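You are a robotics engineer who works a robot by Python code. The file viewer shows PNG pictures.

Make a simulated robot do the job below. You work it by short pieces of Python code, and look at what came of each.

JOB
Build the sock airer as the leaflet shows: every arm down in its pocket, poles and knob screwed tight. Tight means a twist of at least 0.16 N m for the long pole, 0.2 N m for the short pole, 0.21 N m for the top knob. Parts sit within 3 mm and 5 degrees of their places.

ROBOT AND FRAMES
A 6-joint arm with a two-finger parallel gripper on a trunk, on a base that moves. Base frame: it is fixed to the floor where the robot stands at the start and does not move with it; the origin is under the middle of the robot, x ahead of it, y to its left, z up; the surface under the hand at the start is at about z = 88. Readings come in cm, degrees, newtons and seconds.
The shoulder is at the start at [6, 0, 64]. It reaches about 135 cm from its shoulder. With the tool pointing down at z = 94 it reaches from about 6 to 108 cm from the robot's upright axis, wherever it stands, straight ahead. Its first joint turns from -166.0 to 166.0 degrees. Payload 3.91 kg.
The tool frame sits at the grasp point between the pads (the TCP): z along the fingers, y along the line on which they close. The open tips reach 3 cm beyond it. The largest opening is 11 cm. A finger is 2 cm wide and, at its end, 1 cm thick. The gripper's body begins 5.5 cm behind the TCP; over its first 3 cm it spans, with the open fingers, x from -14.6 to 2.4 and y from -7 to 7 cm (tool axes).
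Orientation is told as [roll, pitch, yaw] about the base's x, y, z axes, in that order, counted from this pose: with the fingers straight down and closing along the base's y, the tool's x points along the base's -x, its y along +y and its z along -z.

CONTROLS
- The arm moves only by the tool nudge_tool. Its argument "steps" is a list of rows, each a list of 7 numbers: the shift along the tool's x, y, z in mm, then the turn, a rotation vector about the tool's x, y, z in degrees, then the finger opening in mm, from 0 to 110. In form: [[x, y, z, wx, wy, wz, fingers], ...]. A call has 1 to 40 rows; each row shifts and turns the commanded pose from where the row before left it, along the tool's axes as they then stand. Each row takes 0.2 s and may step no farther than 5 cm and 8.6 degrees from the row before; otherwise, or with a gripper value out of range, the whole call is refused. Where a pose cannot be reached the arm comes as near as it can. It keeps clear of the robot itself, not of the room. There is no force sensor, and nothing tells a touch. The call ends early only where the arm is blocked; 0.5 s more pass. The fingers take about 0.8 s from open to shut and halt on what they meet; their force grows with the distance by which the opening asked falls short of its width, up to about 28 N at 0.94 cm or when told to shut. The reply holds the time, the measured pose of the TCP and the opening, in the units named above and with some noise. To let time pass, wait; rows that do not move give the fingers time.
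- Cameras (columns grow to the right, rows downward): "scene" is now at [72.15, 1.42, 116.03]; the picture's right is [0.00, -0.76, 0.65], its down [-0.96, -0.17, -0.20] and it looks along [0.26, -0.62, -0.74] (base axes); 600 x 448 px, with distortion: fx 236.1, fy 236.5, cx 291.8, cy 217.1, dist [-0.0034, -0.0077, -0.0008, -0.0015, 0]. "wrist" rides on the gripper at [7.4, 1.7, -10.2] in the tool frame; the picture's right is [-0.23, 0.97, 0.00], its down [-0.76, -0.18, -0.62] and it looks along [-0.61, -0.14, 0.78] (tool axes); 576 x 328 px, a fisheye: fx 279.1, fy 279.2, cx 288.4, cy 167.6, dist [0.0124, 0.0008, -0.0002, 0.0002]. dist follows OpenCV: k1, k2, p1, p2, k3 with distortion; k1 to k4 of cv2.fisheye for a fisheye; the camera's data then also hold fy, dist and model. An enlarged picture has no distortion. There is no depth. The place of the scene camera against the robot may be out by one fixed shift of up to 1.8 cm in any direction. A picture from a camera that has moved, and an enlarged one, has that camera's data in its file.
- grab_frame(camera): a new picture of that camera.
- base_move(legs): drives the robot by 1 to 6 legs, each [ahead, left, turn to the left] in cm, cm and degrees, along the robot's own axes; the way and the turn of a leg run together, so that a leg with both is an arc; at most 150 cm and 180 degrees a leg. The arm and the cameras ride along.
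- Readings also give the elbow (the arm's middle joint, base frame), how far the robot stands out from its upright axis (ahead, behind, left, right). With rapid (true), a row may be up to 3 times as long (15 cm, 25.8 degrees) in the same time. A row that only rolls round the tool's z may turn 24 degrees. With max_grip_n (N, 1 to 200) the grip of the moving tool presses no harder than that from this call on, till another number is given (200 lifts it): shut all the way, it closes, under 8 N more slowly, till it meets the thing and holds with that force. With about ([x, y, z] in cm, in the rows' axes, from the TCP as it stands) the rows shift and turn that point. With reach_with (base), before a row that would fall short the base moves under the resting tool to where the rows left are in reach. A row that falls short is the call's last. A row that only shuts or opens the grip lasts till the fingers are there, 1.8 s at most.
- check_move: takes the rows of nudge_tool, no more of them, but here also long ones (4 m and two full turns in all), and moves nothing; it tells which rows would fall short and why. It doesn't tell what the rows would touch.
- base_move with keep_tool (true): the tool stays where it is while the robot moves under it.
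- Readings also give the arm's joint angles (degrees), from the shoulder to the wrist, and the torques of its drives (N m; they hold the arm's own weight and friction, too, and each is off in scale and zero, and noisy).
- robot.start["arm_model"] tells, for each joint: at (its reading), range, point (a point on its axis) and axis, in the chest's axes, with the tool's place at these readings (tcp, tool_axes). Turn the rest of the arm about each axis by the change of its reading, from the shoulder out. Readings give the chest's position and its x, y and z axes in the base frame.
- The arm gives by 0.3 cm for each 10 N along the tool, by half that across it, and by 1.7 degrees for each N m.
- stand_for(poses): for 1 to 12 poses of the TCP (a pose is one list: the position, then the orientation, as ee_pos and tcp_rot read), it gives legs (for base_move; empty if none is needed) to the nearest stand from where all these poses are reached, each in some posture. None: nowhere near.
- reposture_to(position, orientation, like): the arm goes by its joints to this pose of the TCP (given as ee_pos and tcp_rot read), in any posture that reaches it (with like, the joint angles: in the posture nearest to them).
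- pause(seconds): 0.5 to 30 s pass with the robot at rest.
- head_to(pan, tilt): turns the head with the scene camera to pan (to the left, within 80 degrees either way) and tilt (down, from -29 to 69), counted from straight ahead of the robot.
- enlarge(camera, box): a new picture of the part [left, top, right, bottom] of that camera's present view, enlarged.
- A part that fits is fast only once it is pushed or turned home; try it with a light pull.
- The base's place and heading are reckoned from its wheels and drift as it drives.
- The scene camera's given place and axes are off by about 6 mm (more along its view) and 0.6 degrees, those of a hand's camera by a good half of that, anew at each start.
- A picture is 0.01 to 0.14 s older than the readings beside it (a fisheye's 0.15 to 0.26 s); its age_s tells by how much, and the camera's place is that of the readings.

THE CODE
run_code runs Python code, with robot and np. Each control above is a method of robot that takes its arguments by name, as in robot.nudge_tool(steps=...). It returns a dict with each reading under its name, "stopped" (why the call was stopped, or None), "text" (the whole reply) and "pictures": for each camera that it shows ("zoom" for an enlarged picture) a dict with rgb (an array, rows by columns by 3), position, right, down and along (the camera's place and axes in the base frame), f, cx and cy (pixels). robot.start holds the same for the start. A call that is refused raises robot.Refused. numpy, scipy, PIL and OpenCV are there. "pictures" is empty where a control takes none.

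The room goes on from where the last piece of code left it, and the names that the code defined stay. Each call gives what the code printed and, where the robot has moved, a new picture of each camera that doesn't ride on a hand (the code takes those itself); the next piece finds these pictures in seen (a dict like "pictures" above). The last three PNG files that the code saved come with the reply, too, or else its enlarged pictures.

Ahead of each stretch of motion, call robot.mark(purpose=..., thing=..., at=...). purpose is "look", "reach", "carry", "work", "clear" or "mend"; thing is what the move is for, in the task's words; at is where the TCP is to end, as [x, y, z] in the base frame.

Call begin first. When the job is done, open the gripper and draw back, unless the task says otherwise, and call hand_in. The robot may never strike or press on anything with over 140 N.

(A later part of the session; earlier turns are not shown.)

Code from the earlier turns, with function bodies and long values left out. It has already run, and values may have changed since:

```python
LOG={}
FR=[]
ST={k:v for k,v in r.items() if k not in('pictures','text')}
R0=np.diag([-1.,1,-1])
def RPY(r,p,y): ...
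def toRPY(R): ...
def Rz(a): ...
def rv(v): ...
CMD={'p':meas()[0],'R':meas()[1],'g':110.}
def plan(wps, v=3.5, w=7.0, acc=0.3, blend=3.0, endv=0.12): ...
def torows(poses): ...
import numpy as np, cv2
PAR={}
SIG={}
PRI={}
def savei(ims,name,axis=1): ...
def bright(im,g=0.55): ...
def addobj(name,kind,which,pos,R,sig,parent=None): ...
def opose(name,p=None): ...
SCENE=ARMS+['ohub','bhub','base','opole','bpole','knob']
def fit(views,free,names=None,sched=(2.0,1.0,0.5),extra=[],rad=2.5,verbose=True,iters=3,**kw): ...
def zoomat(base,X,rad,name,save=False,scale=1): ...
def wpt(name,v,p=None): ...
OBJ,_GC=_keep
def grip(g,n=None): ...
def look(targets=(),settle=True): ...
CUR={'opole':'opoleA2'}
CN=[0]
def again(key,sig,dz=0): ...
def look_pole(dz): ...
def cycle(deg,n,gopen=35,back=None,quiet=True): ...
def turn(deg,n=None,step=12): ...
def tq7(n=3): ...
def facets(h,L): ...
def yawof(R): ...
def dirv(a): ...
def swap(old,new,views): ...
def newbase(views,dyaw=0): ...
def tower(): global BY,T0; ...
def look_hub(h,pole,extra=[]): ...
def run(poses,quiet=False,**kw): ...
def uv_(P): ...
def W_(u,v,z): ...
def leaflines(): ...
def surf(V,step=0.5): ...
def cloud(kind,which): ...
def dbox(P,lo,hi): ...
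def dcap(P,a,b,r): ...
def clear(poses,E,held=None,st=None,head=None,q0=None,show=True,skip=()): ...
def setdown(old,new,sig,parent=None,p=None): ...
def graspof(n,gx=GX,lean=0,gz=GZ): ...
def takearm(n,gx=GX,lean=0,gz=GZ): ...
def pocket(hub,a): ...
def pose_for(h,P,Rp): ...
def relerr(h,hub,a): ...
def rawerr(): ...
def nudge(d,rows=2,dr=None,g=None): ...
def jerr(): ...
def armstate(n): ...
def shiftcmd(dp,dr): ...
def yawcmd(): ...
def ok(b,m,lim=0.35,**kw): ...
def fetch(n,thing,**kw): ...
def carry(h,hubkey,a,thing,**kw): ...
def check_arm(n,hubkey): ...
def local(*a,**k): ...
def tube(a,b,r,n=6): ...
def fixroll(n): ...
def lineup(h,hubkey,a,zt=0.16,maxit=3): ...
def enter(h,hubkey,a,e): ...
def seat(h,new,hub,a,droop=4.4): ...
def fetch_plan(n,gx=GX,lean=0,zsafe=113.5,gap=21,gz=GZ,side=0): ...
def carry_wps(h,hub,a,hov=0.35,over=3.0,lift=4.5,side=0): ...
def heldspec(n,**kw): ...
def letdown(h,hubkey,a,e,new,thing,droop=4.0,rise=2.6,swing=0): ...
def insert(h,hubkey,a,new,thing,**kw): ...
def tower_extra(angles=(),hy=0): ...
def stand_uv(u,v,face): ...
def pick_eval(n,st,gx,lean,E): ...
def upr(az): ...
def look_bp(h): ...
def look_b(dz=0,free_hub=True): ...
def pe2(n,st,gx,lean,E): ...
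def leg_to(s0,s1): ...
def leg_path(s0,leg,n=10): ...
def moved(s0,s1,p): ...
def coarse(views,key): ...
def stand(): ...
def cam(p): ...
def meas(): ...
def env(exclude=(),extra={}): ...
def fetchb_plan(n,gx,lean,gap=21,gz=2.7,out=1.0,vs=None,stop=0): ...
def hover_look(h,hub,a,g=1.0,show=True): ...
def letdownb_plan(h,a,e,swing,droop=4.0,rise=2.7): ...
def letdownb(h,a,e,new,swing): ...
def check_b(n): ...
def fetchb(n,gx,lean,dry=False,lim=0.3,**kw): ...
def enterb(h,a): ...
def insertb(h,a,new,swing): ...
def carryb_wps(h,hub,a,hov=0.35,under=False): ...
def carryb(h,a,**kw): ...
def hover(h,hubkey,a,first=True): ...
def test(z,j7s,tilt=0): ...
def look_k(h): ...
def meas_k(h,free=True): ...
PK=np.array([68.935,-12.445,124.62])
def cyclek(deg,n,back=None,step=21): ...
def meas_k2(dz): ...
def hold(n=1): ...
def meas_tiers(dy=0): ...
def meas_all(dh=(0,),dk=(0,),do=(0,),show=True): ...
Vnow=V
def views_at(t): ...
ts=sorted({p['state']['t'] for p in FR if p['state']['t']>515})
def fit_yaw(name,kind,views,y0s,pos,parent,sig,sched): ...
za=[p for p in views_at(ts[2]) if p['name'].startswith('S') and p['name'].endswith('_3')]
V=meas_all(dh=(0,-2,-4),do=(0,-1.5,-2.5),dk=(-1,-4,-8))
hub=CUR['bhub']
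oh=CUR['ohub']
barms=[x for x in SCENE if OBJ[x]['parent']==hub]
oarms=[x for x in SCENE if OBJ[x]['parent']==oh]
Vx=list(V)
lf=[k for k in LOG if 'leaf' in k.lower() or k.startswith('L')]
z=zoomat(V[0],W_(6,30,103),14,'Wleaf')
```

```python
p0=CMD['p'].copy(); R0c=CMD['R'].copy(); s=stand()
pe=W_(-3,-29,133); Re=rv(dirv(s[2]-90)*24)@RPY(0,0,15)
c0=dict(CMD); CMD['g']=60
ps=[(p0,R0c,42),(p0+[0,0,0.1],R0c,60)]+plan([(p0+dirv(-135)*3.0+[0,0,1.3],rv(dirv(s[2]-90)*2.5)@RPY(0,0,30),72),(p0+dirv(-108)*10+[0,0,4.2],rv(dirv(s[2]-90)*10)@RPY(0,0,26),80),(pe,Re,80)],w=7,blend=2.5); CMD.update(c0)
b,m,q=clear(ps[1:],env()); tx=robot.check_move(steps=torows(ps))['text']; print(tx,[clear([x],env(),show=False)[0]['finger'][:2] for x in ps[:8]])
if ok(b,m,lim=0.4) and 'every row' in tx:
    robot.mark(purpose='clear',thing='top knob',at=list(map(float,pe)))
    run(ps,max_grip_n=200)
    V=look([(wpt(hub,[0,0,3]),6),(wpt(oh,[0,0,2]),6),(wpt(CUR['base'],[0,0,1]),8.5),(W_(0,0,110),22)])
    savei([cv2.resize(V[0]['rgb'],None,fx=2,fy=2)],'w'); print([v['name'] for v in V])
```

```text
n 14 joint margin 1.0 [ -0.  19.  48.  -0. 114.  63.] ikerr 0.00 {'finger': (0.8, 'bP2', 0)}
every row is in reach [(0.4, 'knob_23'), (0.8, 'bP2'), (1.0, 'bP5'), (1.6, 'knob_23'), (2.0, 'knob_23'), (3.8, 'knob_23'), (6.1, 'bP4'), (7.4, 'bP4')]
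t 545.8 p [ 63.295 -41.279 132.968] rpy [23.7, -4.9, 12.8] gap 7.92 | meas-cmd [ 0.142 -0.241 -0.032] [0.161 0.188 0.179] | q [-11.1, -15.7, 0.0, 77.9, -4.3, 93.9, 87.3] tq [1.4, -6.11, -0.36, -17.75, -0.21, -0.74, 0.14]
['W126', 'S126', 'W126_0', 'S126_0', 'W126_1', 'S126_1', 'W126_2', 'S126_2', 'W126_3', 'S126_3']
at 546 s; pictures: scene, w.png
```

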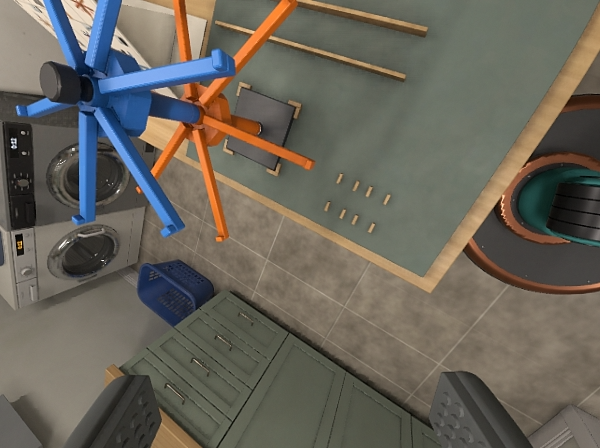

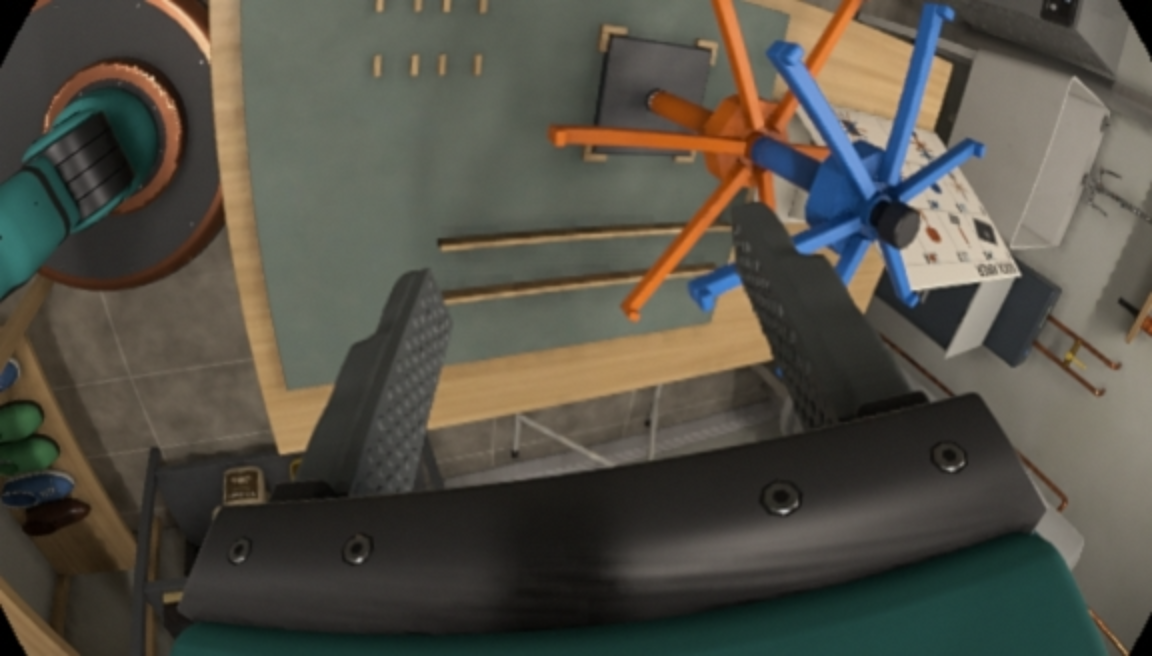

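```python
Vx=list(V)
for x in barms+oarms:
    for b_ in V[:2]:
        z=zoomat(b_,wpt(x,[[2,0,0],[12 if x[0]=='b' else 16,0,1]]),1.3,b_['name']+'_'+x)
        if z is not None: Vx.append(z)
for x in barms+oarms:
    fixroll(x)
for key in(hub,oh): PRI['o'+key][:]=PAR['o'+key]; SIG['o'+key][:]=[0.08,0.08,0.06,0.4,0.4,2]
local(['o'+hub,'o'+oh],views=Vx,sched=(4,2,1,0.5))
local(['o'+hub,'o'+oh,'o'+CUR['knob']]+['o'+x for x in barms+oarms],views=Vx,sched=(1.5,0.8,0.4))
for x in barms+oarms: armstate(x)
print('bhub',opose(hub)[0],toRPY(opose(hub)[1]@R0),'ohub',opose(oh)[0],toRPY(opose(oh)[1]@R0),'knob',opose(CUR['knob'])[0])
ims=[np.pad(bright(v['rgb'],0.8),((0,576-v['rgb'].shape[0]),(0,600-v['rgb'].shape[1]),(0,0))) for v in V[2:8]]
savei(np.concatenate([np.concatenate(ims[0::2],1),np.concatenate(ims[1::2],1)[:448]],0),'a')
```

```text
fit med 0.80
bP5 rel pocket [ 0.127 -0.061  0.191] [-0.373  4.629 -0.185] world droop 4.7 yaw -72.7
bP6 rel pocket [ 0.083 -0.039  0.154] [ 0.757  4.722 -0.535] world droop 4.7 yaw -13.0
bP4 rel pocket [0.091 0.016 0.137] [0.726 4.636 0.008] world droop 4.7 yaw -132.4
bP3 rel pocket [ 0.08  -0.028  0.162] [-0.361  4.876 -0.216] world droop 4.9 yaw 167.3
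bP2 rel pocket [ 0.05  -0.015  0.16 ] [ 0.223  4.859 -0.135] world droop 4.7 yaw 107.4
bP1 rel pocket [0.114 0.039 0.139] [ 0.119  4.84  -0.116] world droop 4.7 yaw 47.4
oP1 rel pocket [0.091 0.047 0.147] [ 0.189  4.833 -0.172] world droop 4.7 yaw 23.7
oP3 rel pocket [ 0.105 -0.06   0.087] [0.104 4.618 0.185] world droop 4.6 yaw 144.0
oP2 rel pocket [ 0.098 -0.002  0.081] [0.216 4.731 0.038] world droop 4.6 yaw 83.9
oP5 rel pocket [0.087 0.021 0.121] [0.071 4.587 0.03 ] world droop 4.7 yaw -96.1
oP4 rel pocket [0.085 0.016 0.169] [-0.216  4.538  0.19 ] world droop 4.7 yaw -156.0
oP6 rel pocket [ 0.084 -0.011  0.149] [ 0.144  4.651 -0.216] world droop 4.6 yaw -36.3
bhub [ 68.988 -12.479 117.525] [ 0.08  -0.099 47.539] ohub [ 69.028 -12.39  104.59 ] [ 0.08  -0.177 23.874] knob [ 69.039 -12.483 120.934]
at 546 s; pictures: a.png
```

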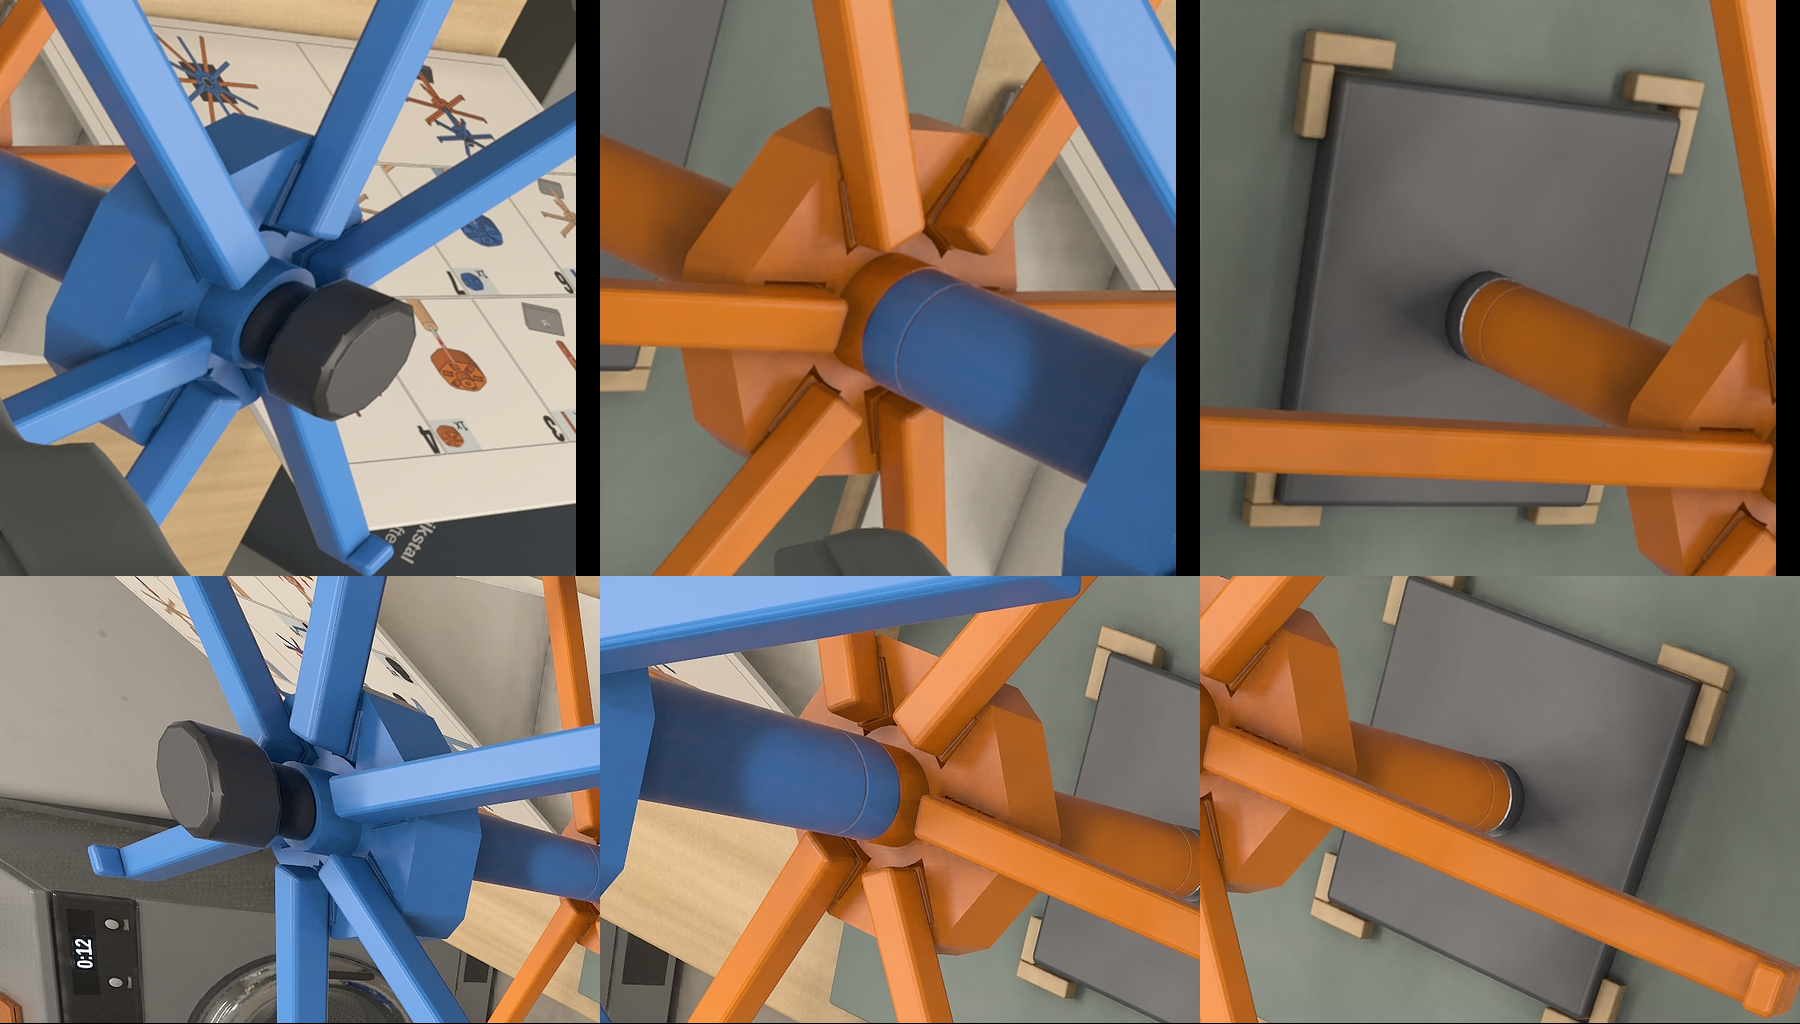

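Request:
hand_in()

```text
Handed in.
```

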